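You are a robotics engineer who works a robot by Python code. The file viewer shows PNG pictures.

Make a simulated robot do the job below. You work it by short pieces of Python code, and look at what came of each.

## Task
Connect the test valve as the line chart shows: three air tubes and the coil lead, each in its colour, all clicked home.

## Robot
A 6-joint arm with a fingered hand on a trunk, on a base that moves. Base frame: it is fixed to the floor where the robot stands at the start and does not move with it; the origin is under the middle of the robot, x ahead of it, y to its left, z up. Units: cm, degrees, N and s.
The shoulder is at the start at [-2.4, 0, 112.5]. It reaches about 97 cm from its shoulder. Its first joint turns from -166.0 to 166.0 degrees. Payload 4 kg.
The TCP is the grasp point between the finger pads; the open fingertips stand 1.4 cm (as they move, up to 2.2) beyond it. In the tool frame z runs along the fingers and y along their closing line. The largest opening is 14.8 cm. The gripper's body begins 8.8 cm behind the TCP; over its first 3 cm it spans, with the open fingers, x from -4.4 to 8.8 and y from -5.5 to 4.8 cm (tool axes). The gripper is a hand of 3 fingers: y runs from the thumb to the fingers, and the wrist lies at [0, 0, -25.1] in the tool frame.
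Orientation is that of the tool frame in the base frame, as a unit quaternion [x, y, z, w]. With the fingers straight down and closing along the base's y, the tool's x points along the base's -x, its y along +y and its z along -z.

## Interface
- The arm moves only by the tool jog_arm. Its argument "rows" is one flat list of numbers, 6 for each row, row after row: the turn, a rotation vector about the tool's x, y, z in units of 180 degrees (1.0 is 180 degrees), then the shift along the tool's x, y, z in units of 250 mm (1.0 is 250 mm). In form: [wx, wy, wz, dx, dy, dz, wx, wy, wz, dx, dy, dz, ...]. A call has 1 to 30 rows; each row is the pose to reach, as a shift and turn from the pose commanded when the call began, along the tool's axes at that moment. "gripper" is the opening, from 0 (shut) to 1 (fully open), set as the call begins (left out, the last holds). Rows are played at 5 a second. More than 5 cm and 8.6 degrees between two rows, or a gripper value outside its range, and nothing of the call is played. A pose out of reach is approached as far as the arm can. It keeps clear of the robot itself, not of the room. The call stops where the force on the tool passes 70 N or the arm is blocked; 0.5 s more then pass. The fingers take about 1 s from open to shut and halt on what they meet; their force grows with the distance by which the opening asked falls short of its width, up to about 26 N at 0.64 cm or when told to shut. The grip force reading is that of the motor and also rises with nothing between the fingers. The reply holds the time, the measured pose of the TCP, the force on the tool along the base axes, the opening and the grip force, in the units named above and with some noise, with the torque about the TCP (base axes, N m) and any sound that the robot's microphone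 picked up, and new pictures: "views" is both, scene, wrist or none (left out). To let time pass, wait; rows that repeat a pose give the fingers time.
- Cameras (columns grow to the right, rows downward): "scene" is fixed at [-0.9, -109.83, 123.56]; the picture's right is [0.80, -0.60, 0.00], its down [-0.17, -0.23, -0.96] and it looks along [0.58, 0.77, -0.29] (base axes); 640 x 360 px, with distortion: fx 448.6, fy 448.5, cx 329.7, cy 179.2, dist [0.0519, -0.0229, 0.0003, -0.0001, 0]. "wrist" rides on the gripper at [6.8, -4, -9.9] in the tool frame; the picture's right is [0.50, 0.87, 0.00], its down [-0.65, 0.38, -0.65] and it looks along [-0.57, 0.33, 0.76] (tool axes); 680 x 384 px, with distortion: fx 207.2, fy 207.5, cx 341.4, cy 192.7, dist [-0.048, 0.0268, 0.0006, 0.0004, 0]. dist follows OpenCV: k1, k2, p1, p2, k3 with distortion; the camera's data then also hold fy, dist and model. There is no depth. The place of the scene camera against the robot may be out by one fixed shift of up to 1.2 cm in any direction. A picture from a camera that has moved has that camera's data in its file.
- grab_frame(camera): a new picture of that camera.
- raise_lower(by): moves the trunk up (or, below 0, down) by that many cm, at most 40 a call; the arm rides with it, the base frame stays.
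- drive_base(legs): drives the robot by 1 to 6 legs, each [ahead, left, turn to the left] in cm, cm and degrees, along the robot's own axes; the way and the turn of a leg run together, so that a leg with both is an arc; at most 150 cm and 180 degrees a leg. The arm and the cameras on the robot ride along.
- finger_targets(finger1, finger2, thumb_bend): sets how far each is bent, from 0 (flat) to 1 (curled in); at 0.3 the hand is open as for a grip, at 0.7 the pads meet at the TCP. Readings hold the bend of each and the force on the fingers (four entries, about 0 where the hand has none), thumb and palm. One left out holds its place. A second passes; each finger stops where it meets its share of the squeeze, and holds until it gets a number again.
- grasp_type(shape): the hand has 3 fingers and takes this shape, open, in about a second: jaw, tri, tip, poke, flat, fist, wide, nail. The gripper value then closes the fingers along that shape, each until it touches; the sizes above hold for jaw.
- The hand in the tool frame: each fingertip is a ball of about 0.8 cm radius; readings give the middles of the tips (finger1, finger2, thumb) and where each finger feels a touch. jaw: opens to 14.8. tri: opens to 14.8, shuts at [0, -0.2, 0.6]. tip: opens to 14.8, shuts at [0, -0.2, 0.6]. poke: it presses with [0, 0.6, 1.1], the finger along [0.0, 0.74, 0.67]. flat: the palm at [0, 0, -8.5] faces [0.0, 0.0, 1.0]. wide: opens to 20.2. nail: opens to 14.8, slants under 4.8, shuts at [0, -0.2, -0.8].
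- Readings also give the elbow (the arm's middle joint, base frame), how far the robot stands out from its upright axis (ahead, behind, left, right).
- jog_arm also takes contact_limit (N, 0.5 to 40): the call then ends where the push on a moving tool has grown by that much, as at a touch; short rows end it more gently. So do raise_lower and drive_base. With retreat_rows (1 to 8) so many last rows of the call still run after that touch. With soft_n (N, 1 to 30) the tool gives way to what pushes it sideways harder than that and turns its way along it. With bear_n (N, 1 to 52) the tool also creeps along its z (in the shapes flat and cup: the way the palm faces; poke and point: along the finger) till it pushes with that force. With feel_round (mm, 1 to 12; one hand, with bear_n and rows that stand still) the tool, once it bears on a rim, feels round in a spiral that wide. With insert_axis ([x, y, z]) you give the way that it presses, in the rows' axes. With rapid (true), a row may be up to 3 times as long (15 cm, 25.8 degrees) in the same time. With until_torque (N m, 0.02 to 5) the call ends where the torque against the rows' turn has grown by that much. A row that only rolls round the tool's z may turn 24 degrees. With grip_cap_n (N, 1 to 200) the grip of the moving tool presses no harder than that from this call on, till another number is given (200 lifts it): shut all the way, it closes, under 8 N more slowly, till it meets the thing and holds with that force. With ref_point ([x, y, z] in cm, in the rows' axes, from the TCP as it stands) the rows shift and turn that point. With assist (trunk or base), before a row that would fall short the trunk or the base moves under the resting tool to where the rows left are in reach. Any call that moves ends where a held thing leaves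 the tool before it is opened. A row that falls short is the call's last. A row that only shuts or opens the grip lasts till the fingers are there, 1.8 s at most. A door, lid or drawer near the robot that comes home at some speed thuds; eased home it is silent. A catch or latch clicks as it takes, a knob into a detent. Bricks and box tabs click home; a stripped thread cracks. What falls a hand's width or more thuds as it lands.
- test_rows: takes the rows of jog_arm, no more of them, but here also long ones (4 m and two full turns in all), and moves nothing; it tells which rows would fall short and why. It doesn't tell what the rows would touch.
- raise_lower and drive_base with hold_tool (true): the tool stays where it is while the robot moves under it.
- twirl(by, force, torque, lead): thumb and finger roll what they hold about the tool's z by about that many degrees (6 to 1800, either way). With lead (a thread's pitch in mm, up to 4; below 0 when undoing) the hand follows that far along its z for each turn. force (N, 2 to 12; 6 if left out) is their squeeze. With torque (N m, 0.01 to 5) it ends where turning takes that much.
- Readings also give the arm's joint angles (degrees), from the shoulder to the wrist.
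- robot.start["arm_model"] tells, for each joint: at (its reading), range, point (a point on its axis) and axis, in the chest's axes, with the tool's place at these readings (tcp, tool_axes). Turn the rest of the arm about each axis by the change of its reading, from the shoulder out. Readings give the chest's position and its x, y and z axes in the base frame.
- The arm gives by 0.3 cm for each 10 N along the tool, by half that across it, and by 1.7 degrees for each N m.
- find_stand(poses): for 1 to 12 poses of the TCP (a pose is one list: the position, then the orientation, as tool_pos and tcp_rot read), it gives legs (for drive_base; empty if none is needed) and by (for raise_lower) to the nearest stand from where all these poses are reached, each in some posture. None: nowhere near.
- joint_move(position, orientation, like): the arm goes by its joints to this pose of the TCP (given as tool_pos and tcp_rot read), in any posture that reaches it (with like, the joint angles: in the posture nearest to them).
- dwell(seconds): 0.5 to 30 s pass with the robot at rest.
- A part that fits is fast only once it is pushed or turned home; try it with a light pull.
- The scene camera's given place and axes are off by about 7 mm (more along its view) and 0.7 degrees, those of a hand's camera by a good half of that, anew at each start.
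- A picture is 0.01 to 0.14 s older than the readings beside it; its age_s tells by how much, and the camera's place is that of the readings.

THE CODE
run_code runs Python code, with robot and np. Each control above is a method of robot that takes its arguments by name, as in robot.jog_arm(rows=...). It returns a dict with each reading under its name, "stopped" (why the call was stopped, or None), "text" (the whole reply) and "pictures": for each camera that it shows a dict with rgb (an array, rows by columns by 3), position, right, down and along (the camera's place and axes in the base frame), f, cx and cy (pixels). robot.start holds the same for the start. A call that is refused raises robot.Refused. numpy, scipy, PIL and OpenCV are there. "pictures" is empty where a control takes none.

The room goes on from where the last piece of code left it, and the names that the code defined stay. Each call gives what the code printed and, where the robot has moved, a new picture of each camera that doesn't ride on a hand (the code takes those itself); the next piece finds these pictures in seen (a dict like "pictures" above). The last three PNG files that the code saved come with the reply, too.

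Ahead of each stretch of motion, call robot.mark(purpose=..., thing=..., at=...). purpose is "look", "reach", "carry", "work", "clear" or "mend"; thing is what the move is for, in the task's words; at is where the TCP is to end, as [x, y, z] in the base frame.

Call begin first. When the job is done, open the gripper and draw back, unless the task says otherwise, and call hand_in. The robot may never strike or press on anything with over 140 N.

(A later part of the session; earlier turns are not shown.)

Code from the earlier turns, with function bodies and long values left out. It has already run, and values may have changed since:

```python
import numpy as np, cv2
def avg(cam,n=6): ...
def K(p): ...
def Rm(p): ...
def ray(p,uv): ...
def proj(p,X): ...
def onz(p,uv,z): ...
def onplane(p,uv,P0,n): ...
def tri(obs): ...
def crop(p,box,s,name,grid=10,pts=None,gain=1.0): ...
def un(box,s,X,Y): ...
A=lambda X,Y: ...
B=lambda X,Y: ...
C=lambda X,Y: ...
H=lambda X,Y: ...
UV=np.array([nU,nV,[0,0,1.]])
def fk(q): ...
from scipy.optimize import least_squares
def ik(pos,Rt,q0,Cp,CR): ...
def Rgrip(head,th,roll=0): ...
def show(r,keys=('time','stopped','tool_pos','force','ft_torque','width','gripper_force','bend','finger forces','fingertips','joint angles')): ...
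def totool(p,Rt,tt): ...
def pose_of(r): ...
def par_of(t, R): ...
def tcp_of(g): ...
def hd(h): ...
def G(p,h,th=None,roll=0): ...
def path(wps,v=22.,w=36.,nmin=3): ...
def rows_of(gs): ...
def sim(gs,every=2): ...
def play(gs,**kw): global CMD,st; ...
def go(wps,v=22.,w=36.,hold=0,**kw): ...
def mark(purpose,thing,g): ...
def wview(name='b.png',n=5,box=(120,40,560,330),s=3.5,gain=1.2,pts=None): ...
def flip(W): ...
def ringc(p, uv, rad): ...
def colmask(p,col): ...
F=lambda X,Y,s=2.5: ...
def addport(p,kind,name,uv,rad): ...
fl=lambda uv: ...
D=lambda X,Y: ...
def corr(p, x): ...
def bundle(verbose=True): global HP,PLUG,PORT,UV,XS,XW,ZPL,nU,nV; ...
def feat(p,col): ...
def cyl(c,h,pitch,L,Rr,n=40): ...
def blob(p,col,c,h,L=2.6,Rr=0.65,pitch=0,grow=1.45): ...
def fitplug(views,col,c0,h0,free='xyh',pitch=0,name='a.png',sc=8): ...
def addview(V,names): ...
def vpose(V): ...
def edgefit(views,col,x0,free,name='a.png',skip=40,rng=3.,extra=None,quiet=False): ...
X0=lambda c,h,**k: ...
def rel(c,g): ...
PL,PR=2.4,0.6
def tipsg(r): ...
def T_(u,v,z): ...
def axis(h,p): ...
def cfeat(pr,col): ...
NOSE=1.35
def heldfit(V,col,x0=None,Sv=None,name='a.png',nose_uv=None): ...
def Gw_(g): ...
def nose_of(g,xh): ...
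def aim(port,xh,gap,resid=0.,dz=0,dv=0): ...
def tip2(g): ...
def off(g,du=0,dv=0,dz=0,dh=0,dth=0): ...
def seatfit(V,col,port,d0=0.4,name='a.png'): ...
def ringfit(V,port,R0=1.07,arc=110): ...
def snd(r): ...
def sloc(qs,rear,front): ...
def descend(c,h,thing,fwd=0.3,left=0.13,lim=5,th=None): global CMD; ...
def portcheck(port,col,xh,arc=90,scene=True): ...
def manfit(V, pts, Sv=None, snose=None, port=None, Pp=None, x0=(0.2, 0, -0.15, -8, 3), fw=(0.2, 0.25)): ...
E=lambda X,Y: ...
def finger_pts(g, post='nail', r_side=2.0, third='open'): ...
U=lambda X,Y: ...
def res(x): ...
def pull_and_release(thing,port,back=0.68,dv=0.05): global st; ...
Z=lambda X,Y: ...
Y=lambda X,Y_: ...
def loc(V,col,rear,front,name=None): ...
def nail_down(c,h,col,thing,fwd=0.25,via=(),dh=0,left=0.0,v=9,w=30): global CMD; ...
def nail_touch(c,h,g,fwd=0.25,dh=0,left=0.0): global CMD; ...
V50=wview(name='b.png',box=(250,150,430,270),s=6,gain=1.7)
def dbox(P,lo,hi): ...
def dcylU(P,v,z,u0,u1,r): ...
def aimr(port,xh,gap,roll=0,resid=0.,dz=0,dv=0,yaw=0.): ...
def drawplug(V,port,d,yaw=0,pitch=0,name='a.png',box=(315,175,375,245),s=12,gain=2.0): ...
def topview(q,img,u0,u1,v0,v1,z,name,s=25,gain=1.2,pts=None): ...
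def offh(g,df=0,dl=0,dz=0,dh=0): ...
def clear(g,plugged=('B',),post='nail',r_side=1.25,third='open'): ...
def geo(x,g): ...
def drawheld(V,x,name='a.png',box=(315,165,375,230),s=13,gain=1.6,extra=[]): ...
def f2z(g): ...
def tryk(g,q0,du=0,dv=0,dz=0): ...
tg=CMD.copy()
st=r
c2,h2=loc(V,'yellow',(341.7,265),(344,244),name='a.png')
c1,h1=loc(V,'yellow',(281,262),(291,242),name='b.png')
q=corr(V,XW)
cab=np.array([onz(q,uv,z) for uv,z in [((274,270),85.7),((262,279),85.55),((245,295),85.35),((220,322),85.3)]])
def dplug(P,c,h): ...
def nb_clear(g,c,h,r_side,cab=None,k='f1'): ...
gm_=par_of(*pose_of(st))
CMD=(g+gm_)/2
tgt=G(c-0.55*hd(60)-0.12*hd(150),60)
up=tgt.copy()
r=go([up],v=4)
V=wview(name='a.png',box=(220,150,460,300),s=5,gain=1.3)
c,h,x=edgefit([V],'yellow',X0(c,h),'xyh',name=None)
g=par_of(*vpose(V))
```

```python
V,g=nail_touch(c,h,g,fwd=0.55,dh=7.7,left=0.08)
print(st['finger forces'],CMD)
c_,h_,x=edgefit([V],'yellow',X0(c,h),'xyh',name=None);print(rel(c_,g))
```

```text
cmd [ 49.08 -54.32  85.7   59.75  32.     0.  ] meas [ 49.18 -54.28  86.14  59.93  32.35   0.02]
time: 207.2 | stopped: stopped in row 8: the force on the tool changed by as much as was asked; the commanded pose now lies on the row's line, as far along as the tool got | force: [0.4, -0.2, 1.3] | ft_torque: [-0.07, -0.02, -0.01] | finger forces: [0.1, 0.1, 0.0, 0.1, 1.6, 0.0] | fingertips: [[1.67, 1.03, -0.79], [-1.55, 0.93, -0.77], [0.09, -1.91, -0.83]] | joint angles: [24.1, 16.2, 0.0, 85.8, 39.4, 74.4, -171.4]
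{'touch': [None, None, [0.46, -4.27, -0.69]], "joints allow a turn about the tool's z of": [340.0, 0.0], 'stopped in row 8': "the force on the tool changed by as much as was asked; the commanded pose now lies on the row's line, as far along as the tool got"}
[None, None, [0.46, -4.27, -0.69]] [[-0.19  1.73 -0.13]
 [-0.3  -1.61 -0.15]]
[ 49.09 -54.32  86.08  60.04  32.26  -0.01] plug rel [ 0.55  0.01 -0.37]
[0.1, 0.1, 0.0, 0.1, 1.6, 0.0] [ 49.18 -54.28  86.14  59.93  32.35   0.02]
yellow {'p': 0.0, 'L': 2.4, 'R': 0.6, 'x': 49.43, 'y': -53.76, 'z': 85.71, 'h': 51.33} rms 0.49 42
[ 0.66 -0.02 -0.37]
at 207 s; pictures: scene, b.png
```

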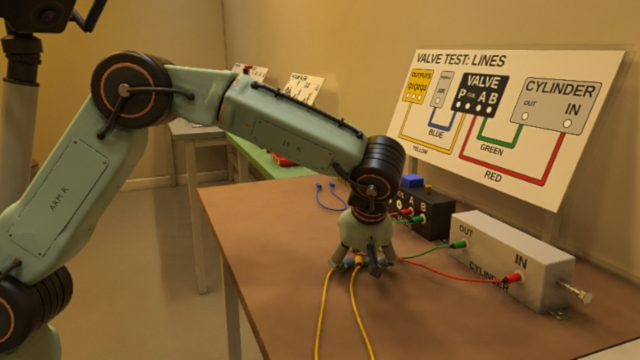

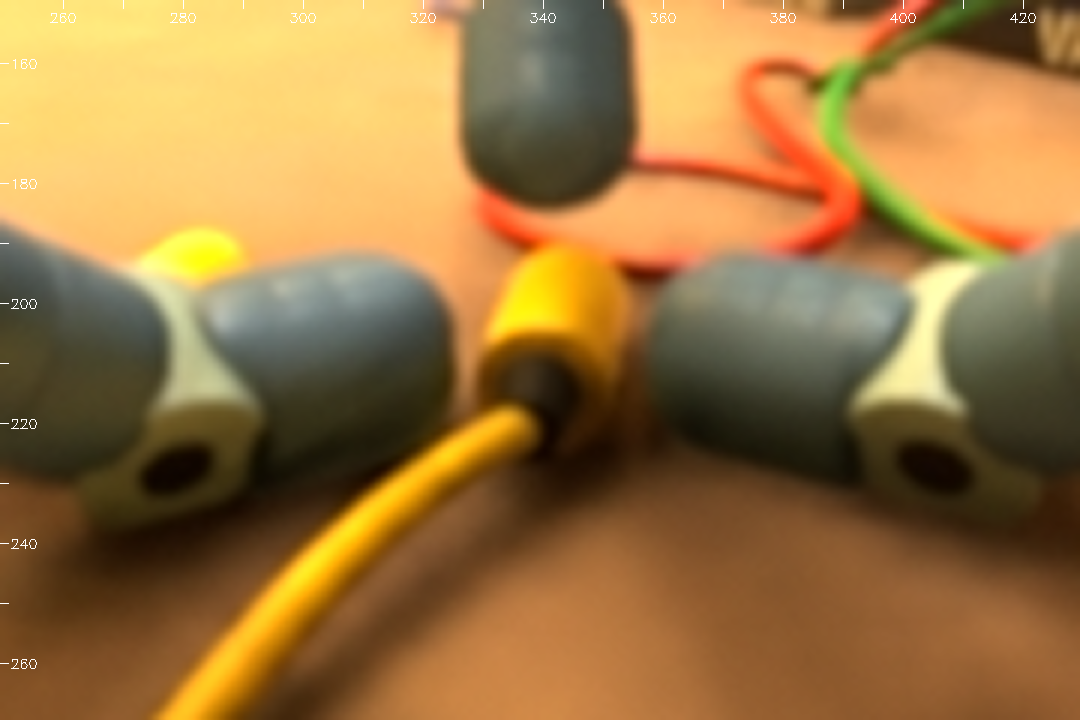

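```python
g0=CMD.copy()
gs=[offh(g0,f,0,-d,dh) for f,d,dh in ((0.05,0.1,-0.3),(0.1,0.18,-0.6),(0.13,0.24,-0.9),(0.13,0.28,-1),(0.13,0.28,-1))]
r=play(gs,gripper=0.8/14.8,grip_cap_n=15);show(r,('width','gripper_force','bend'));print(tipsg(r))
V=wview('a.png',box=(250,150,430,270),s=6,gain=1.5)
```

```text
cmd [ 49.24 -54.17  85.86  58.93  32.35   0.02] meas [ 49.13 -54.31  85.91  59.04  32.19  -0.06]
time: 208.7 | stopped: None | force: [0.3, 0.5, 3.1] | ft_torque: [-0.04, 0.01, -0.01] | finger forces: [10.0, 8.2, 0.0, 0.0, 10.6, 0.0] | fingertips: [[1.2, 0.81, -0.97], [-1.08, 0.74, -0.87], [0.01, -1.41, -0.91]] | joint angles: [23.9, 15.9, 0.0, 86.5, 39.6, 73.3, -170.9]
{'touch': [[0.87, 0.16, -0.36], [-0.57, 0.66, -0.31], [0.41, -0.85, -0.43]], "joints allow a turn about the tool's z of": [340.0, 0.0]}
width: 1.39 | gripper_force: 14.8 | bend: [0.72, 0.73, 0.6]
{'touch': [[0.87, 0.16, -0.36], [-0.57, 0.66, -0.31], [0.41, -0.85, -0.43]], "joints allow a turn about the tool's z of": [340.0, 0.0]}
[[-0.03  1.3   0.18]
 [-0.07 -1.22  0.09]]
at 209 s; pictures: scene, a.png
```

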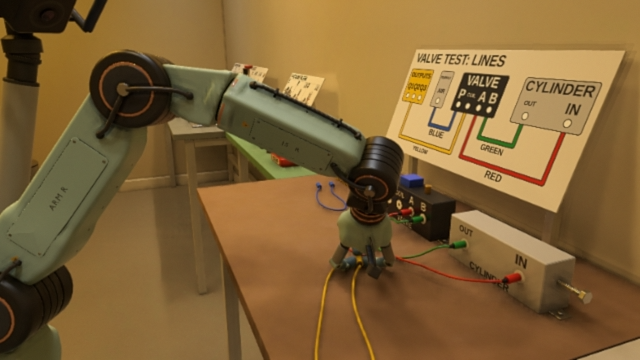

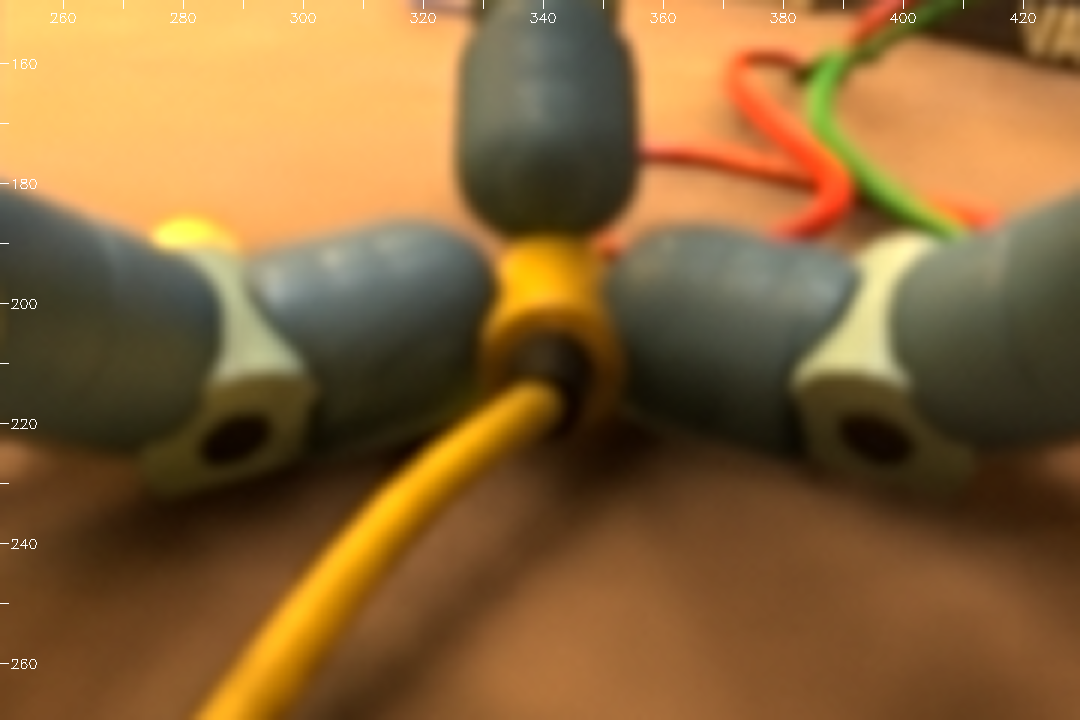

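```python
g0=CMD.copy()
r=play([offh(g0,0,0,-0.04),offh(g0,0,0,-0.05)],grip_cap_n=19);show(r,('width','gripper_force','bend'));print(tipsg(r))
r=robot.finger_targets(finger2=0.0);st=r;show(r,('time','bend','finger forces','fingertips','force'))
g0=CMD.copy()
tg=off(g0,dz=2.5)
mark('carry','yellow lead plug',tg)
r=play([off(g0,dz=d) for d in (0.2,0.6,1.2,1.9,2.5)],grip_cap_n=200);show(r,('bend','gripper_force'));print(tipsg(r))
V=wview('b.png')
xh,c,a=heldfit(V,'yellow',[0.6,0.1,-0.1,-5,3])
```

```text
cmd [ 49.24 -54.17  85.81  58.93  32.35   0.02] meas [ 49.13 -54.32  85.9   59.04  32.19  -0.06]
time: 209.2 | stopped: None | force: [1.2, 0.6, 6.9] | ft_torque: [-0.06, 0.05, 0.01] | finger forces: [15.9, 14.7, 0.0, 0.0, 15.8, 0.0] | fingertips: [[1.06, 0.77, -0.8], [-1.08, 0.59, -1.01], [0.01, -1.41, -0.91]] | joint angles: [23.9, 15.9, 0.0, 86.5, 39.6, 73.3, -170.9]
{'touch': [[0.87, 0.12, -0.28], [-0.6, 0.47, -0.34], [0.4, -0.9, -0.36]], "joints allow a turn about the tool's z of": [340.0, 0.0]}
width: 1.36 | gripper_force: 19.1 | bend: [0.72, 0.73, 0.6]
{'touch': [[0.87, 0.12, -0.28], [-0.6, 0.47, -0.34], [0.4, -0.9, -0.36]], "joints allow a turn about the tool's z of": [340.0, 0.0]}
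[[ 0.14  1.2   0.09]
 [-0.07 -1.22  0.09]]
time: 210.5 | bend: [0.74, 0.5, 0.61] | finger forces: [13.9, 0.1, 0.1, 0.0, 18.9, 0.1] | fingertips: [[0.69, 1.01, -1.08], [-4.1, 2.44, -0.04], [-0.01, -1.27, -1.18]] | force: [-0.3, -0.9, 3.2]
{'mean force': [0.48, -0.73, 3.39], 'touch': [[0.49, 0.46, -0.6], None, [0.13, -0.71, -0.69]]}
cmd [ 49.24 -54.17  88.31  58.93  32.35   0.02] meas [ 49.01 -54.38  88.32  59.06  32.27   0.02]
time: 212.0 | stopped: None | force: [-0.6, -0.4, -0.6] | ft_torque: [0.0, 0.0, -0.03] | finger forces: [16.2, 0.0, 0.0, 0.0, 16.0, 0.1] | fingertips: [[0.83, 1.06, -1.04], [-6.99, 4.01, -0.23], [0.01, -1.1, -1.06]] | joint angles: [24.3, 14.7, 0.0, 84.3, 39.1, 76.2, -168.9]
{'touch': [[0.64, 0.33, -0.66], None, [0.17, -0.66, -0.85]], "joints allow a turn about the tool's z of": [340.0, 0.0]}
bend: [0.73, 0.31, 0.61] | gripper_force: 16.2
{'touch': [[0.64, 0.33, -0.66], None, [0.17, -0.66, -0.85]], "joints allow a turn about the tool's z of": [340.0, 0.0]}
[[ 0.31  1.33  0.47]
 [-0.02 -0.95  0.3 ]]
in hand (fwd,left,up,yaw,pitch) [ 0.34  0.3  -0.02 -2.02 -6.79] rms 0.62 32
at 212 s; pictures: scene, b.png, a.png
```

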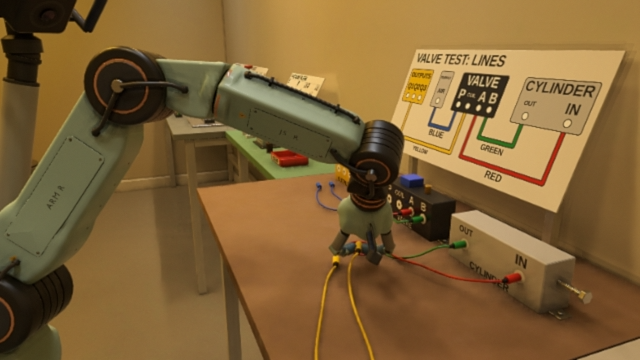

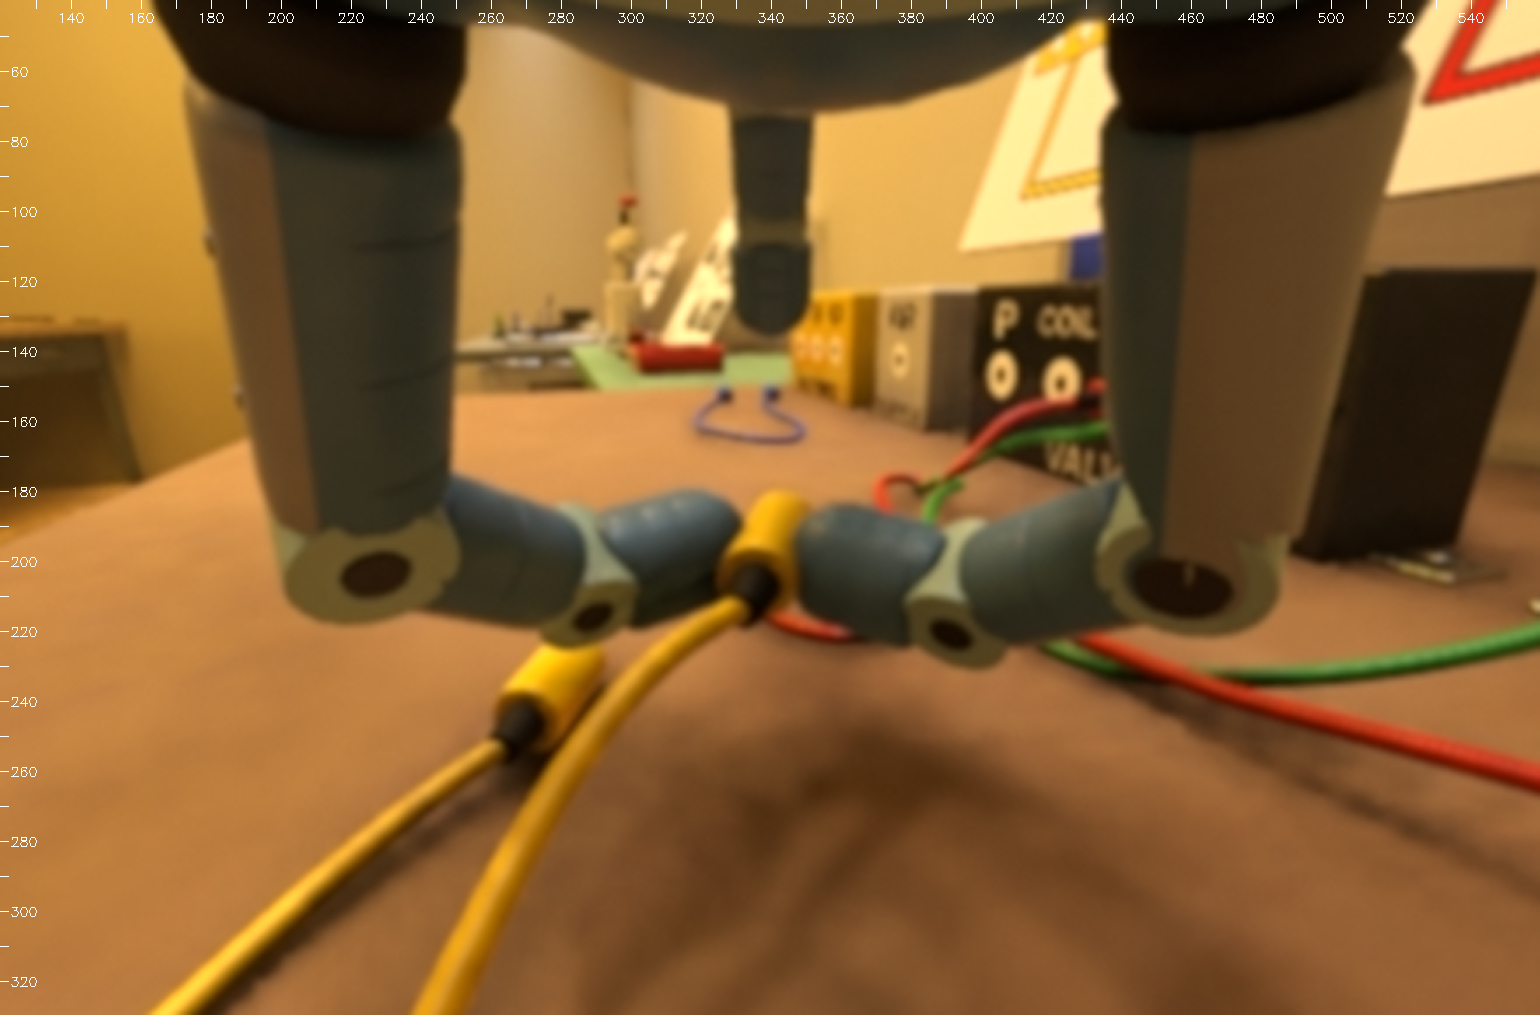

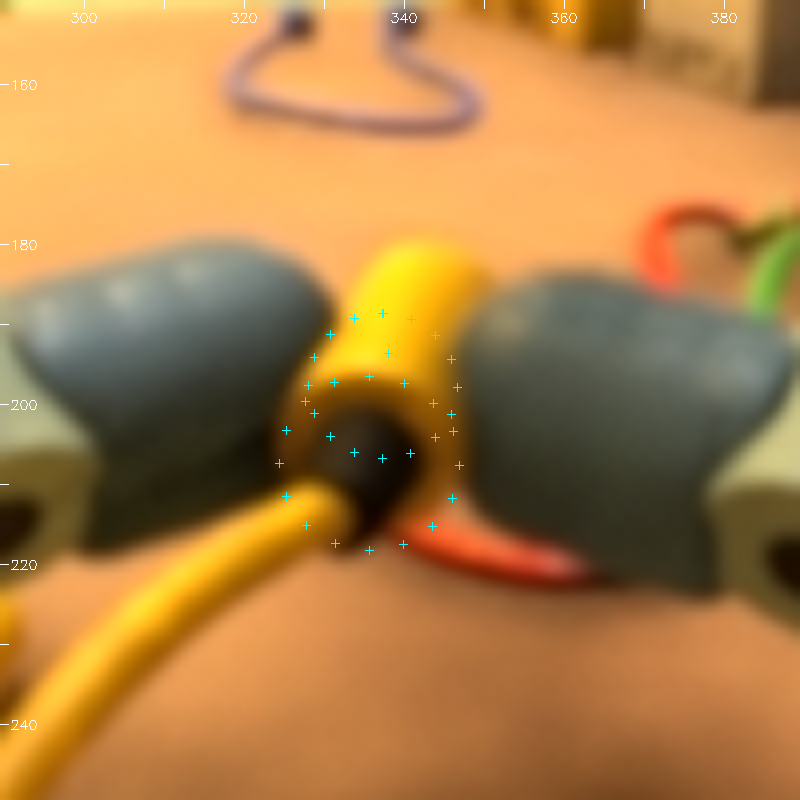

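```python
xh,e=manfit(V,[np.array([335.5,196.4]),np.array([342.6,179.7]),None],Pp=PORT['COIL'],x0=(0.6,0,0.1,-12,7),fw=(0.62,0.05))
drawheld(V,xh,gain=1.0)
c,a,l,w=geo(xh,par_of(*vpose(V)));t,R=vpose(V)
for k in (0,2):
    p=t+R@np.array(st['fingertips'][k])-c;print('   tip',k,np.round([p@a,p@l,p@w],2))
xp=xh+[0,0,-0.03,0,2]
for roll in (0,-10,-15,-20,-25):
  for res_,yw in ((3,0),(6,0),(4,3)):
    print(roll,res_,yw,aimr('COIL',xp,0,roll,res_,yaw=yw)[3:5].round(1),[clear(aimr('COIL',xp,gap,roll,res_,yaw=yw),('A',)) for gap in (0.4,-0.4)])
```

```text
in hand [  0.62   0.12   0.23 -10.49   7.66] res [ 0.  0.  0. -0.  0.] nose-port [-16.83 -13.06  -0.28]
   tip 0 [-0.49  1.14  0.31]
   tip 2 [-0.42 -1.16  0.12]
0 3 0 [-4.2 25.2] [{'th-A': 0.67, 'th-At': 0.01, 'f2-box': 0.65, 'f2-coil': -0.87}, {'th-A': 0.11, 'th-At': 0.01, 'f2-coil': -0.67}]
0 6 0 [-4.1 28.3] [{'th-A': 0.66, 'th-At': -0.22, 'f2-box': 0.9, 'f2-coil': -0.68}, {'th-A': 0.06, 'th-At': -0.22, 'f2-coil': -0.52}]
0 4 3 [-1.1 26.2] [{'th-A': 0.38, 'th-At': -0.21, 'f2-box': 0.69, 'f2-coil': -0.87}, {'th-A': -0.2, 'th-At': -0.21, 'f2-coil': -0.63}]
-10 3 0 [-6.  23.6] [{'th-At': 0.69, 'f2-box': 0.37, 'f2-coil': -0.93}, {'th-A': 0.59, 'th-At': 0.69, 'f2-box': 0.69, 'f2-coil': -0.86}]
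-10 6 0 [-6.  26.6] [{'th-A': 0.89, 'th-At': 0.5, 'f2-box': 0.6, 'f2-coil': -0.83}, {'th-A': 0.48, 'th-At': 0.5, 'f2-box': 0.88, 'f2-coil': -0.77}]
-10 4 3 [-3.  24.6] [{'th-A': 0.67, 'th-At': 0.46, 'f2-box': 0.39, 'f2-coil': -0.67}, {'th-A': 0.31, 'th-At': 0.46, 'f2-box': 0.7, 'f2-coil': -0.67}]
-15 3 0 [-7.  22.9] [{'f2-box': 0.2, 'f2-coil': -0.56}, {'th-A': 0.83, 'f2-box': 0.52, 'f2-coil': -0.56}]
-15 6 0 [-7.  25.9] [{'th-At': 0.82, 'f2-box': 0.42, 'f2-coil': -0.48}, {'th-A': 0.72, 'th-At': 0.82, 'f2-box': 0.7, 'f2-coil': -0.48}]
-15 4 3 [-4.  23.9] [{'th-A': 0.86, 'th-At': 0.75, 'f2-box': 0.22, 'f2-coil': -0.34}, {'th-A': 0.57, 'th-At': 0.75, 'f2-box': 0.53, 'f2-coil': -0.34}]
-20 3 0 [-8.1 22.3] [{'f2-box': 0.02, 'f2-coil': -0.21}, {'f2-box': 0.3, 'f2-coil': -0.19}]
-20 6 0 [-8.1 25.3] [{'f2-box': 0.22, 'f2-coil': -0.09}, {'f2-box': 0.51, 'f2-coil': -0.09}]
-20 4 3 [-5.1 23.3] [{'f2-box': 0.03, 'f2-coil': 0.04}, {'th-A': 0.82, 'f2-box': 0.34, 'f2-coil': 0.04}]
-25 3 0 [-9.2 21.8] [{'f2-box': -0.17, 'f2-coil': 0.08}, {'f2-box': 0.06, 'f2-coil': 0.14}]
-25 6 0 [-9.2 24.8] [{'f2-box': 0.01, 'f2-coil': 0.22}, {'f2-box': 0.29, 'f2-coil': 0.27}]
-25 4 3 [-6.2 22.8] [{'f2-box': -0.17, 'f2-coil': 0.4}, {'f2-box': 0.13, 'f2-coil': 0.41}]
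at 212 s; pictures: a.png
```

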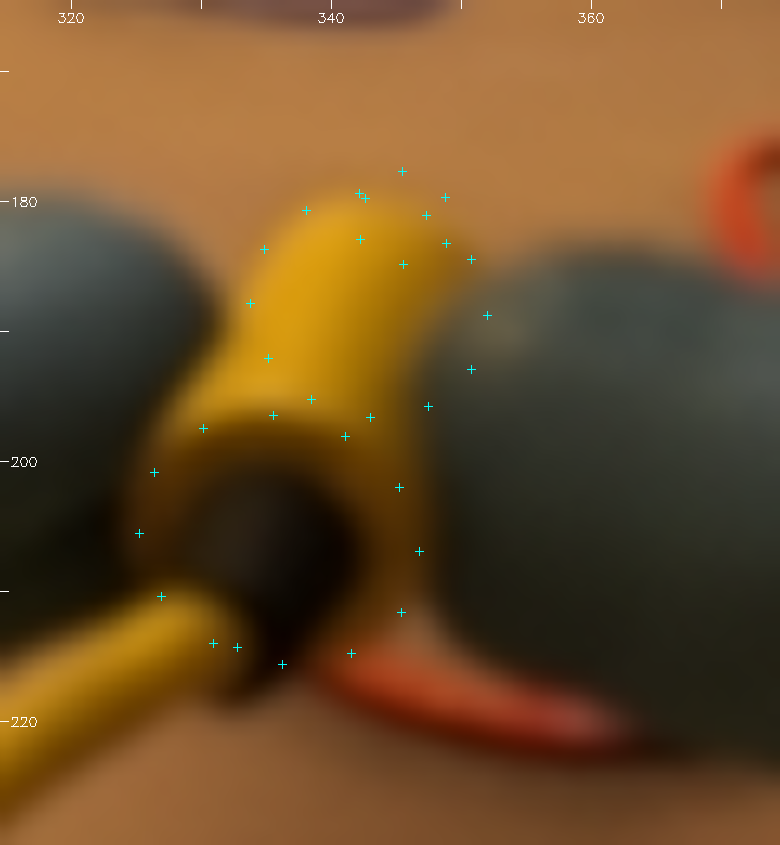

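```python
xh=np.array([0.55,0.12,0.2,-10.5,7.5])
ga=aimr('COIL',xh,2.6,-24,resid=5.5,yaw=1.5,dz=1.3)
mark('carry','yellow lead plug',ga)
r=robot.finger_targets(finger2=0.0);st=r;show(r,('time','bend','finger forces','fingertips'))
wps=[np.r_[T_(61.8,-37.5,91.6),49,32,-2],np.r_[T_(65.5,-29,93.2),20,30,-12],np.r_[T_(69.5,-24.8,92.6),-3,28,-22],ga]
gs=path(wps,v=12,w=36);print(len(gs));sim(gs,3);print([clear(g_,('A','B')) for g_ in gs[-6:]])
k=len(gs)
r=play(gs);show(r,('bend','gripper_force'));print(tipsg(r))
V=wview('c.png');g=par_of(*vpose(V));Pp=ringfit(V,'COIL',arc=100);n,a=nose_of(g,xh);print(g,UV@(n-Pp),UV@a)
drawheld(V,xh,extra=[Pp],gain=1.3)
```

```text
time: 213.0 | bend: [0.73, 0.15, 0.93] | finger forces: [16.6, 0.0, 0.0, 0.0, 15.7, 0.0] | fingertips: [[0.83, 1.06, -1.04], [-8.63, 4.96, -0.64], [0.01, -1.1, -1.06]]
{'mean force': [-0.39, 0.11, -0.26], 'touch': [[0.71, 0.45, -0.72], None, [0.17, -0.6, -0.9]]}
16
0 [ 49.3 -54.1  88.4  58.6  32.3  -0. ] [  24.   15.    0.   84.   39.   76. -168.] 0.0
3 [ 50.7 -51.3  91.8  47.1  31.9  -2.5] [  20.    7.    0.   89.   39.   67. -155.] 0.0
6 [ 54.4 -46.2  93.1  28.2  30.6  -8.8] [   6.    1.    0.   96.   26.   45. -124.] 0.0
9 [ 58.  -42.9  93.1   9.7  29.3 -16.2] [ -9.   2.   0.  94. -14.  38. -71.] 0.0
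12 [ 62.7 -41.6  91.8  -5.2  27.3 -23.2] [-18.  14.   0.  80. -37.  52. -40.] 0.0
15 [ 64.9 -42.2  90.2  -6.6  26.4 -24. ] [-17.  19.   0.  74. -37.  54. -40.] 0.0
[{}, {}, {}, {}, {'f2-coil': 0.66}, {'f2-coil': 0.63}]
cmd [ 64.92 -42.17  90.24  -6.55  26.35 -24.  ] meas [ 64.68 -42.23  90.11  -6.58  26.17 -24.09]
time: 216.5 | stopped: None | force: [0.1, 0.3, 0.5] | ft_torque: [0.01, -0.03, 0.02] | finger forces: [15.3, 0.6, 0.1, 0.0, 14.8, 0.1] | fingertips: [[0.91, 1.02, -1.04], [-8.73, 5.03, -0.59], [0.01, -1.1, -1.06]] | joint angles: [-17.5, 19.2, 0.0, 74.3, -37.7, 54.4, -39.1]
{'touch': [[0.76, 0.42, -0.67], [-8.58, 4.89, -0.26], [0.3, -0.53, -0.88]], "joints allow a turn about the tool's z of": [210.0, -130.0]}
bend: [0.73, 0.14, 0.97] | gripper_force: 15.5
{'touch': [[0.76, 0.42, -0.67], [-8.58, 4.89, -0.26], [0.3, -0.53, -0.88]], "joints allow a turn about the tool's z of": [210.0, -130.0]}
[[ 0.23  1.34  0.43]
 [-0.02 -0.95  0.3 ]]
COIL ring at [-24.19  89.25] was [-24.22  89.26] rms 0.062 23
[ 64.71 -42.25  90.02  -6.53  26.03 -24.28] [-2.79 -0.16  1.07] [1.   0.03 0.09]
at 217 s; pictures: scene, c.png, a.png
```

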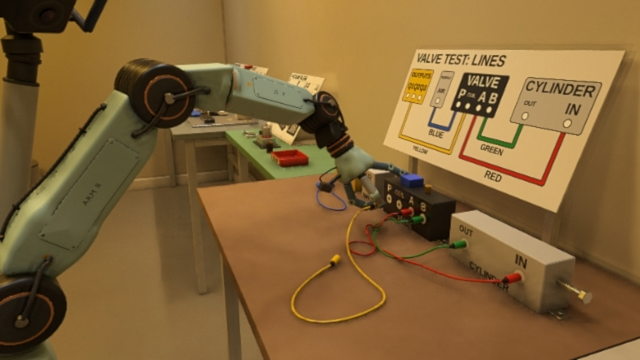

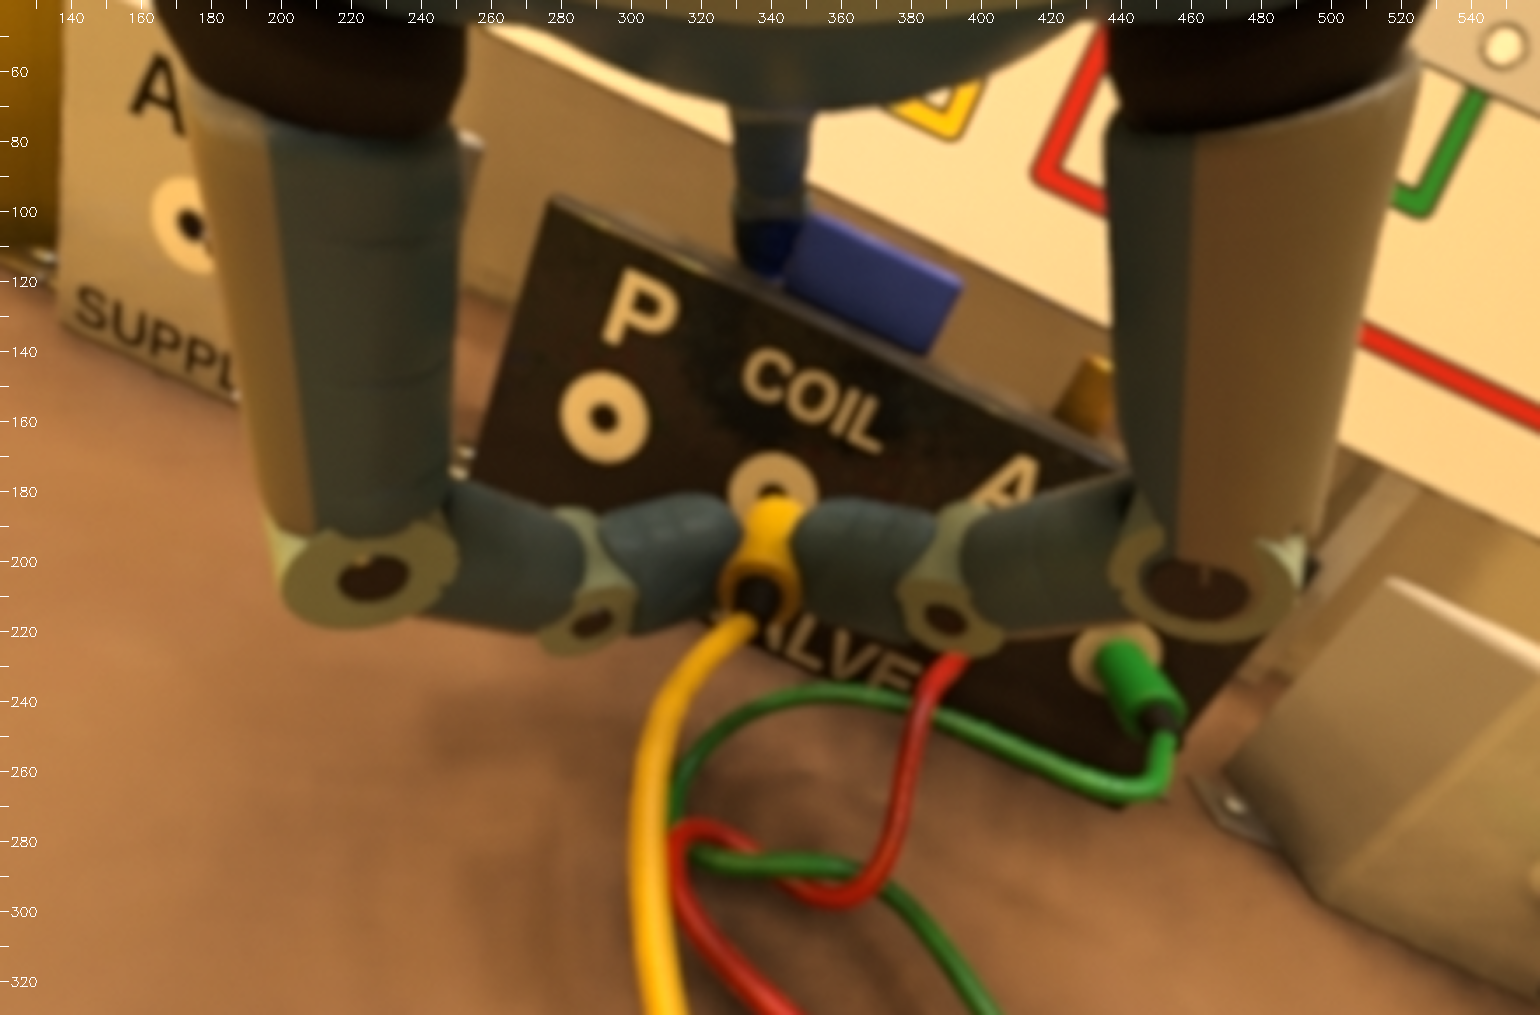

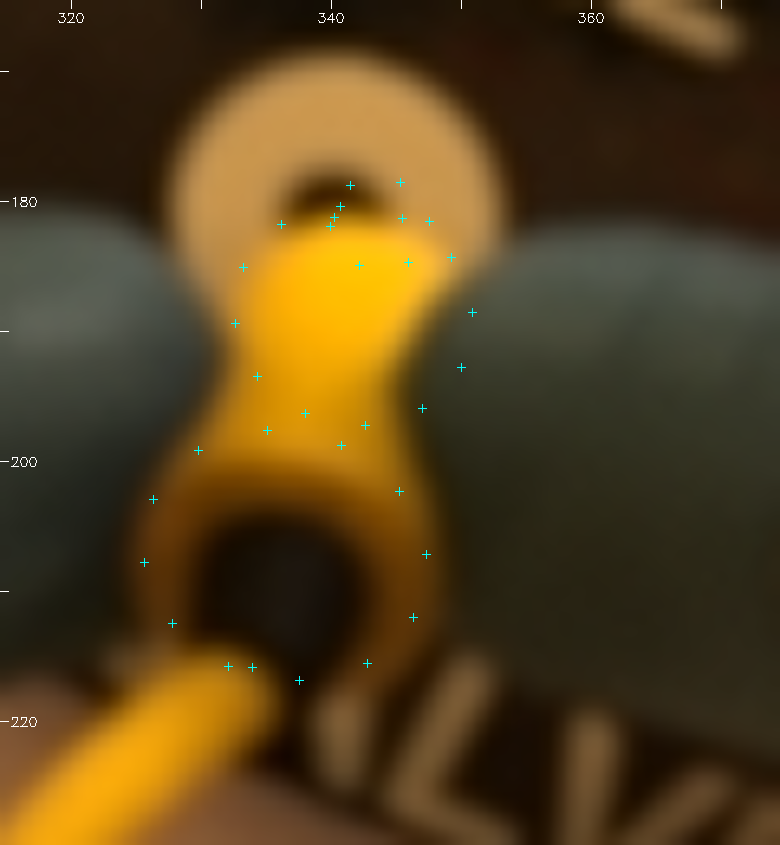

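```python
r=robot.finger_targets(finger2=0.0);st=r;show(r,('time','bend','finger forces','fingertips','force'));print(tipsg(r))
V=wview('c.png',n=8);g=par_of(*vpose(V));Pp=ringfit(V,'COIL',arc=100)
crop(V,(315,165,365,228),16,'a.png',gain=1.6,grid=5)
S=avg('scene',12);qs=corr(S,XS);n,a=nose_of(g,xh);m=proj(qs,n).astype(int)
crop(S,(m[0]-30,m[1]-20,m[0]+24,m[1]+18),18,'b.png',gain=1.6,pts=proj(qs,[Pp,n,n-a*NOSE,n-a*(NOSE+2.4)]))
t,R=vpose(V);print(UV@(t+R@np.array(st['fingertips'][1])))
```

```text
time: 217.4 | bend: [0.73, 0.09, 0.99] | finger forces: [15.6, 0.0, 0.0, 0.1, 15.0, 0.0] | fingertips: [[0.91, 1.02, -1.04], [-9.14, 5.22, -0.97], [0.0, -1.01, -1.14]] | force: [0.8, 0.0, 0.4]
{'mean force': [0.08, -0.26, -0.13], 'touch': [[0.69, 0.43, -0.71], None, [0.26, -0.54, -0.88]]}
[[ 0.23  1.34  0.43]
 [-0.01 -0.87  0.39]]
COIL ring at [-24.2   89.26] was [-24.22  89.26] rms 0.054 22
[ 82.85 -21.29  94.66]
at 217 s; pictures: scene, c.png, a.png, b.png
```

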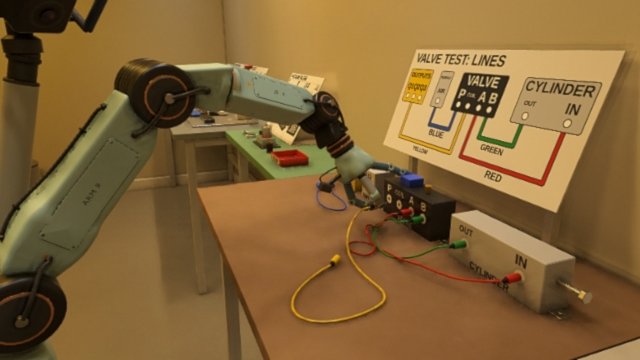

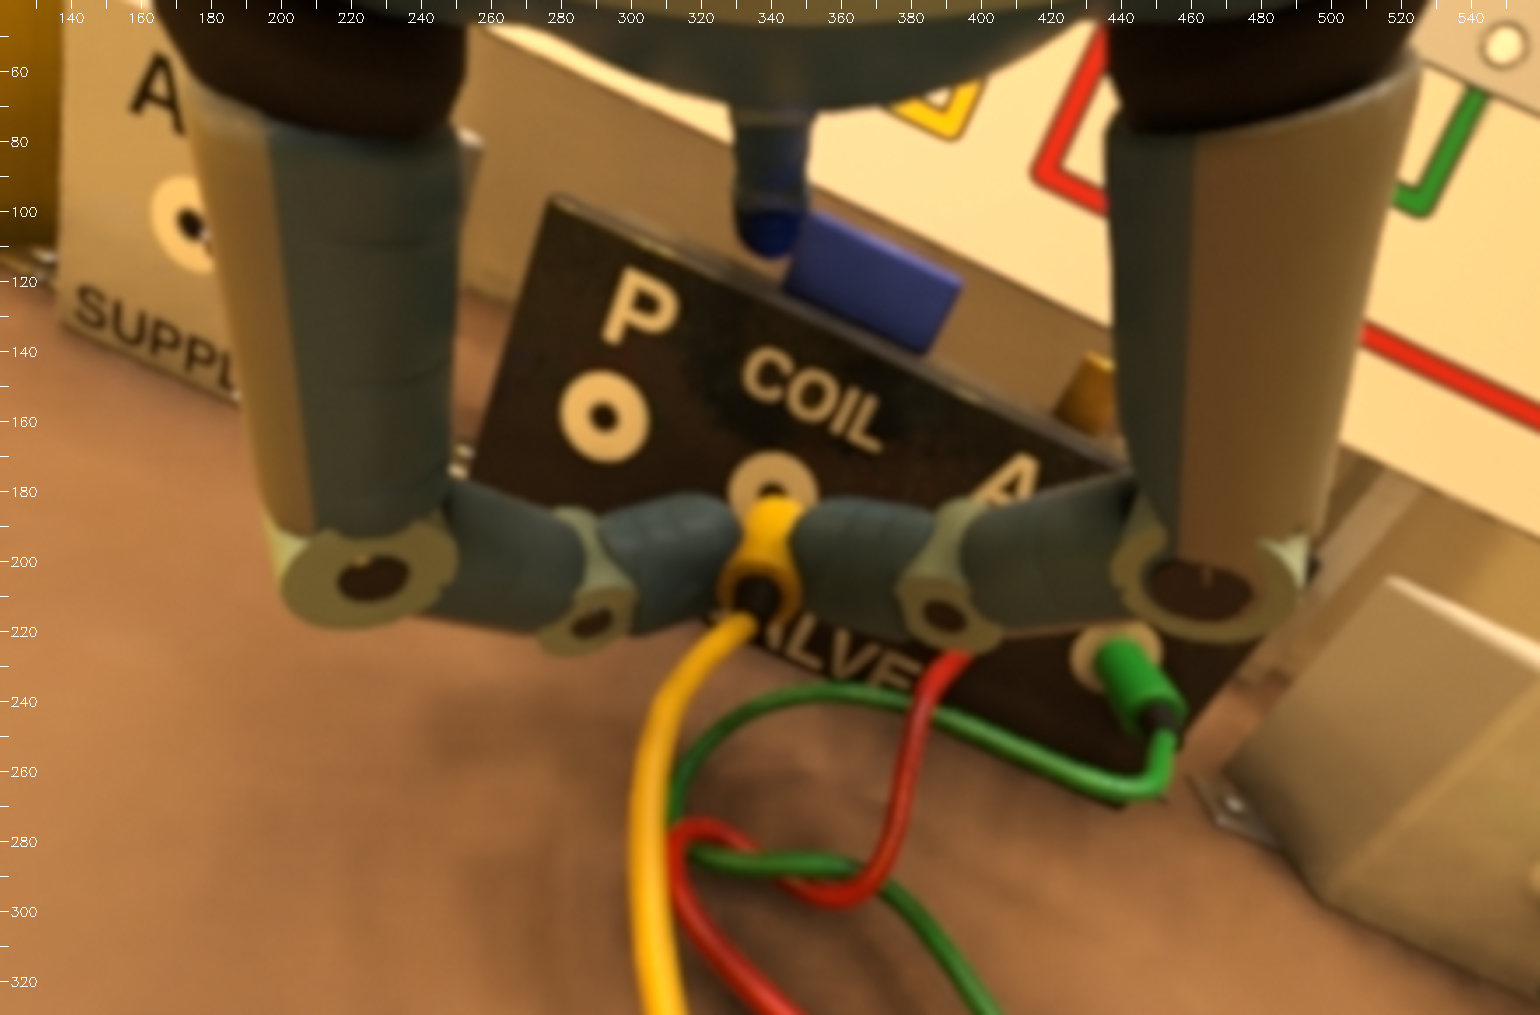

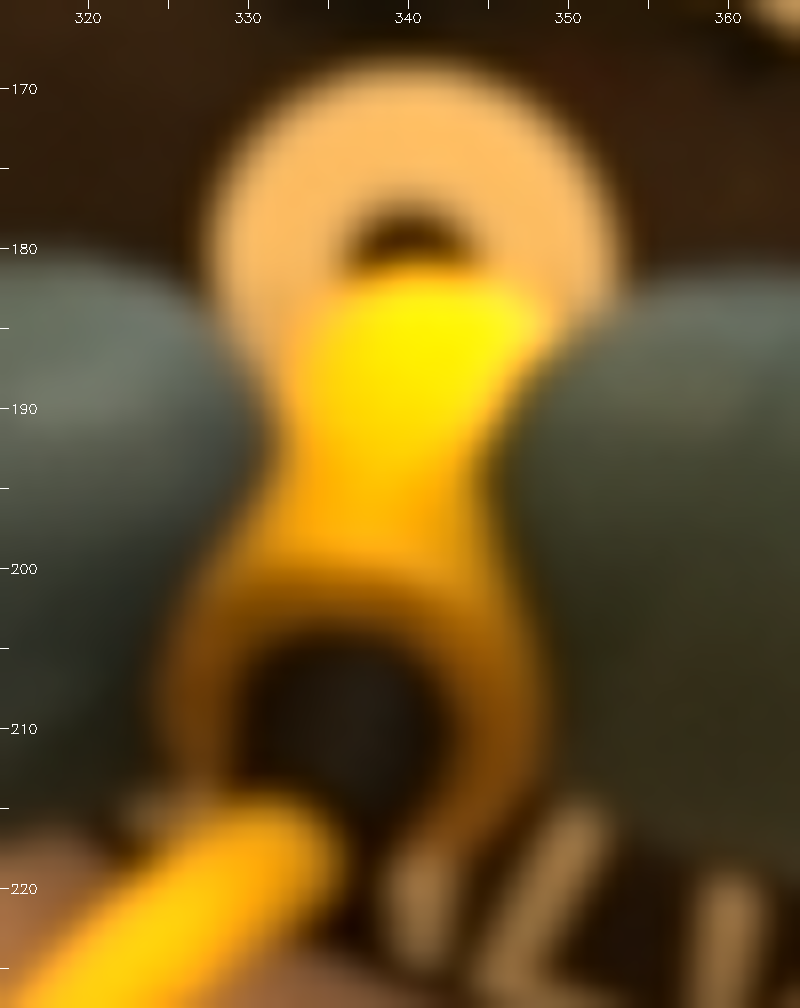

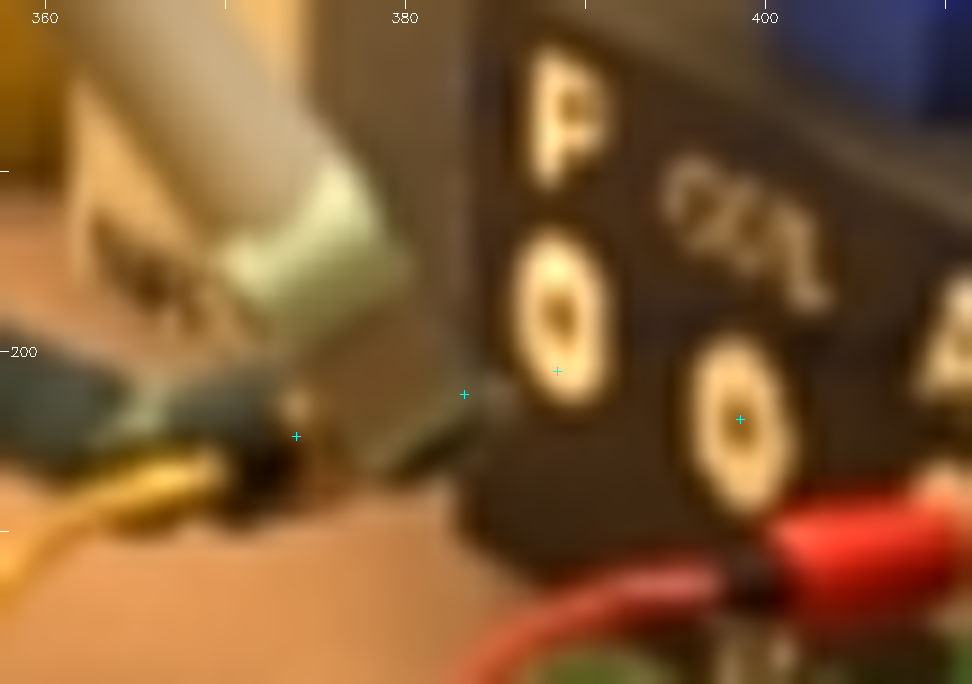

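```python
q50=corr(V50,XW)
cy,hy_,x=edgefit([V50],'yellow',X0(np.array([49.3,-53.85,85.71]),52),'xyh',name=None,skip=0)
pts=[cy+hd(hy_)*(1.2+L) for L in (0,0.5,1.0,1.35)]
Pc,_=cyl(cy,hy_,0,PL,PR,12)
crop(V50,(115,195,185,270),12,'a.png',gain=1.2,pts=proj(q50,np.vstack([pts,Pc])));print(proj(q50,pts))
def silfit(V,rear_top,rear_l,rear_r,front_top,x0,fw,R_=PR):
    q=corr(V,XW);g=par_of(*vpose(V));ph=np.linspace(0,2*np.pi,180)
    def res(x):
        c,a,l,w=geo(x,g);C=np.outer(np.sin(ph),l)+np.outer(np.cos(ph),w)
        A=proj(q,c-1.2*a+R_*C);B=proj(q,c+1.2*a+R_*C)
        return np.array([A[:,1].min()-rear_top,(A[:,0].min()+A[:,0].max())/2-(rear_l+rear_r)/2,B[:,1].min()-front_top[1],(B[:,0].min()+B[:,0].max())/2-front_top[0],(x[0]-fw)*10])
    s=least_squares(res,x0,diff_step=1e-3);print('silfit',s.x.round(2),s.fun.round(1));return s.x
xh=silfit(V,200.0,324.5,348.5,(341.5,181.2),xh,0.45)
c,a,l,w=geo(xh,g);t,R=vpose(V)
for k in (0,2):
    p=t+R@np.array(st['fingertips'][k])-c;print('   tip',k,np.round([p@a,p@l,p@w],2))
print(proj(qs,[c+1.2*a,c+2.2*a,c+2.55*a,c-1.2*a,c-2.05*a]))
```

```text
yellow {'p': 0.0, 'L': 2.4, 'R': 0.6, 'x': 48.91, 'y': -54.04, 'z': 85.71, 'h': 54.72} rms 0.7 38
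[[151.78 238.91]
 [153.32 243.09]
 [154.98 247.59]
 [156.22 250.96]]
silfit [  0.45   0.13   0.14 -10.06   9.17] [-0.  0.  0. -0.  0.]
   tip 0 [-0.32  1.19 -0.18]
   tip 2 [-0.27 -0.85  0.72]
[[382.88 202.52]
 [386.68 201.44]
 [388.   201.06]
 [373.64 205.13]
 [370.33 206.07]]
at 217 s; pictures: a.png
```

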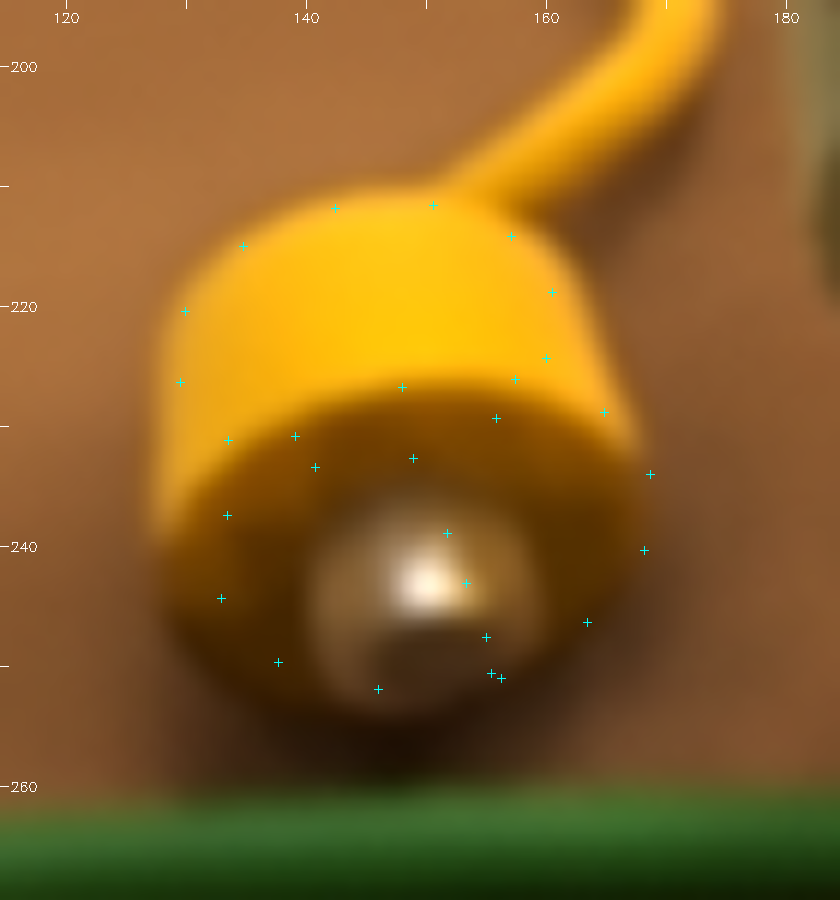

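```python
NOSE_T=NOSE;NOSE=1.0
xh=silfit(V,200.0,324.5,348.5,(341.5,181.2),xh,0.5,0.645)
c,a,l,w=geo(xh,g);print(proj(qs,[c+1.2*a,c+2.2*a,c-1.2*a]));print(UV@(nose_of(g,xh)[0]-Pp),UV@a)
PORT['COIL']=T_(79.08,-24.2,89.26)
for roll in (-20,-22,-24,-26):
  for res_,yw in ((4,1.5),(6,1.5),(6,3),(8,2)):
    g_=aimr('COIL',xh,0.4,roll,res_,yaw=yw,dz=0.08)
    print(roll,res_,yw,g_[3:5].round(1),f2z(g_),[clear(aimr('COIL',xh,gap,roll,res_,yaw=yw,dz=0.08),('A',)) for gap in (0.4,-0.4)])
print(clear(g,('A',)),finger_pts(g)['f2'])
```

```text
silfit [  0.5    0.13   0.09 -10.1    9.28] [-0.  0.  0.  0.  0.]
[[383.09 202.75]
 [386.89 201.66]
 [373.86 205.39]]
[-3.21 -0.18  0.98] [0.99 0.05 0.12]
-20 4 1.5 [-6.8 23.8] [ 85.91 -21.56  93.64] [{'f2-box': 0.48, 'f2-coil': 0.03}, {'f2-box': 0.68, 'f2-coil': 0.03}]
-20 6 1.5 [-6.8 25.8] [ 85.73 -21.46  93.88] [{'f2-box': 0.61, 'f2-coil': 0.1}, {'th-A': 0.89, 'f2-box': 0.85, 'f2-coil': 0.1}]
-20 6 3 [-5.3 25.8] [ 85.66 -21.28  93.88] [{'f2-box': 0.59, 'f2-coil': 0.22}, {'th-A': 0.78, 'f2-box': 0.85, 'f2-coil': 0.22}]
-20 8 2 [-6.3 27.8] [ 85.52 -21.31  94.11] [{'f2-box': 0.75, 'f2-coil': 0.22}, {'th-A': 0.78, 'f2-coil': 0.22}]
-22 4 1.5 [-7.3 23.6] [ 85.93 -21.5   93.55] [{'f2-box': 0.39, 'f2-coil': 0.17}, {'f2-box': 0.58, 'f2-coil': 0.18}]
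-22 6 1.5 [-7.2 25.6] [ 85.75 -21.38  93.79] [{'f2-box': 0.53, 'f2-coil': 0.25}, {'f2-box': 0.75, 'f2-coil': 0.25}]
-22 6 3 [-5.7 25.6] [ 85.68 -21.2   93.79] [{'f2-box': 0.5, 'f2-coil': 0.36}, {'th-A': 0.88, 'f2-box': 0.75, 'f2-coil': 0.36}]
-22 8 2 [-6.7 27.6] [ 85.54 -21.21  94.02] [{'f2-box': 0.66, 'f2-coil': 0.37}, {'th-A': 0.88, 'f2-coil': 0.37}]
-24 4 1.5 [-7.7 23.4] [ 85.95 -21.43  93.47] [{'f2-box': 0.31, 'f2-coil': 0.3}, {'f2-box': 0.48, 'f2-coil': 0.33}]
-24 6 1.5 [-7.7 25.4] [ 85.78 -21.31  93.7 ] [{'f2-box': 0.44, 'f2-coil': 0.39}, {'f2-box': 0.65, 'f2-coil': 0.41}]
-24 6 3 [-6.2 25.4] [ 85.7  -21.12  93.7 ] [{'f2-box': 0.41, 'f2-coil': 0.52}, {'f2-box': 0.64, 'f2-coil': 0.52}]
-24 8 2 [-7.1 27.4] [ 85.56 -21.12  93.92] [{'f2-box': 0.57, 'f2-coil': 0.53}, {'f2-box': 0.82, 'f2-coil': 0.53}]
-26 4 1.5 [-8.1 23.2] [ 85.98 -21.37  93.38] [{'f2-box': 0.22, 'f2-coil': 0.43}, {'f2-box': 0.39, 'f2-coil': 0.48}]
-26 6 1.5 [-8.1 25.2] [ 85.8  -21.23  93.61] [{'f2-box': 0.35, 'f2-coil': 0.53}, {'f2-box': 0.54, 'f2-coil': 0.56}]
-26 6 3 [-6.6 25.2] [ 85.72 -21.05  93.61] [{'f2-box': 0.32, 'f2-coil': 0.67}, {'f2-box': 0.53, 'f2-coil': 0.67}]
-26 8 2 [-7.6 27.2] [ 85.58 -21.04  93.83] [{'f2-box': 0.47, 'f2-coil': 0.68}, {'f2-box': 0.71, 'f2-coil': 0.68}]
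{'f2-coil': 0.48} [[ 73.2  -21.05  98.04]
 [ 78.22 -20.9   96.81]
 [ 81.42 -20.87  95.89]
 [ 83.24 -20.91  95.23]]
at 217 s; pictures: none, as the robot has not moved
```

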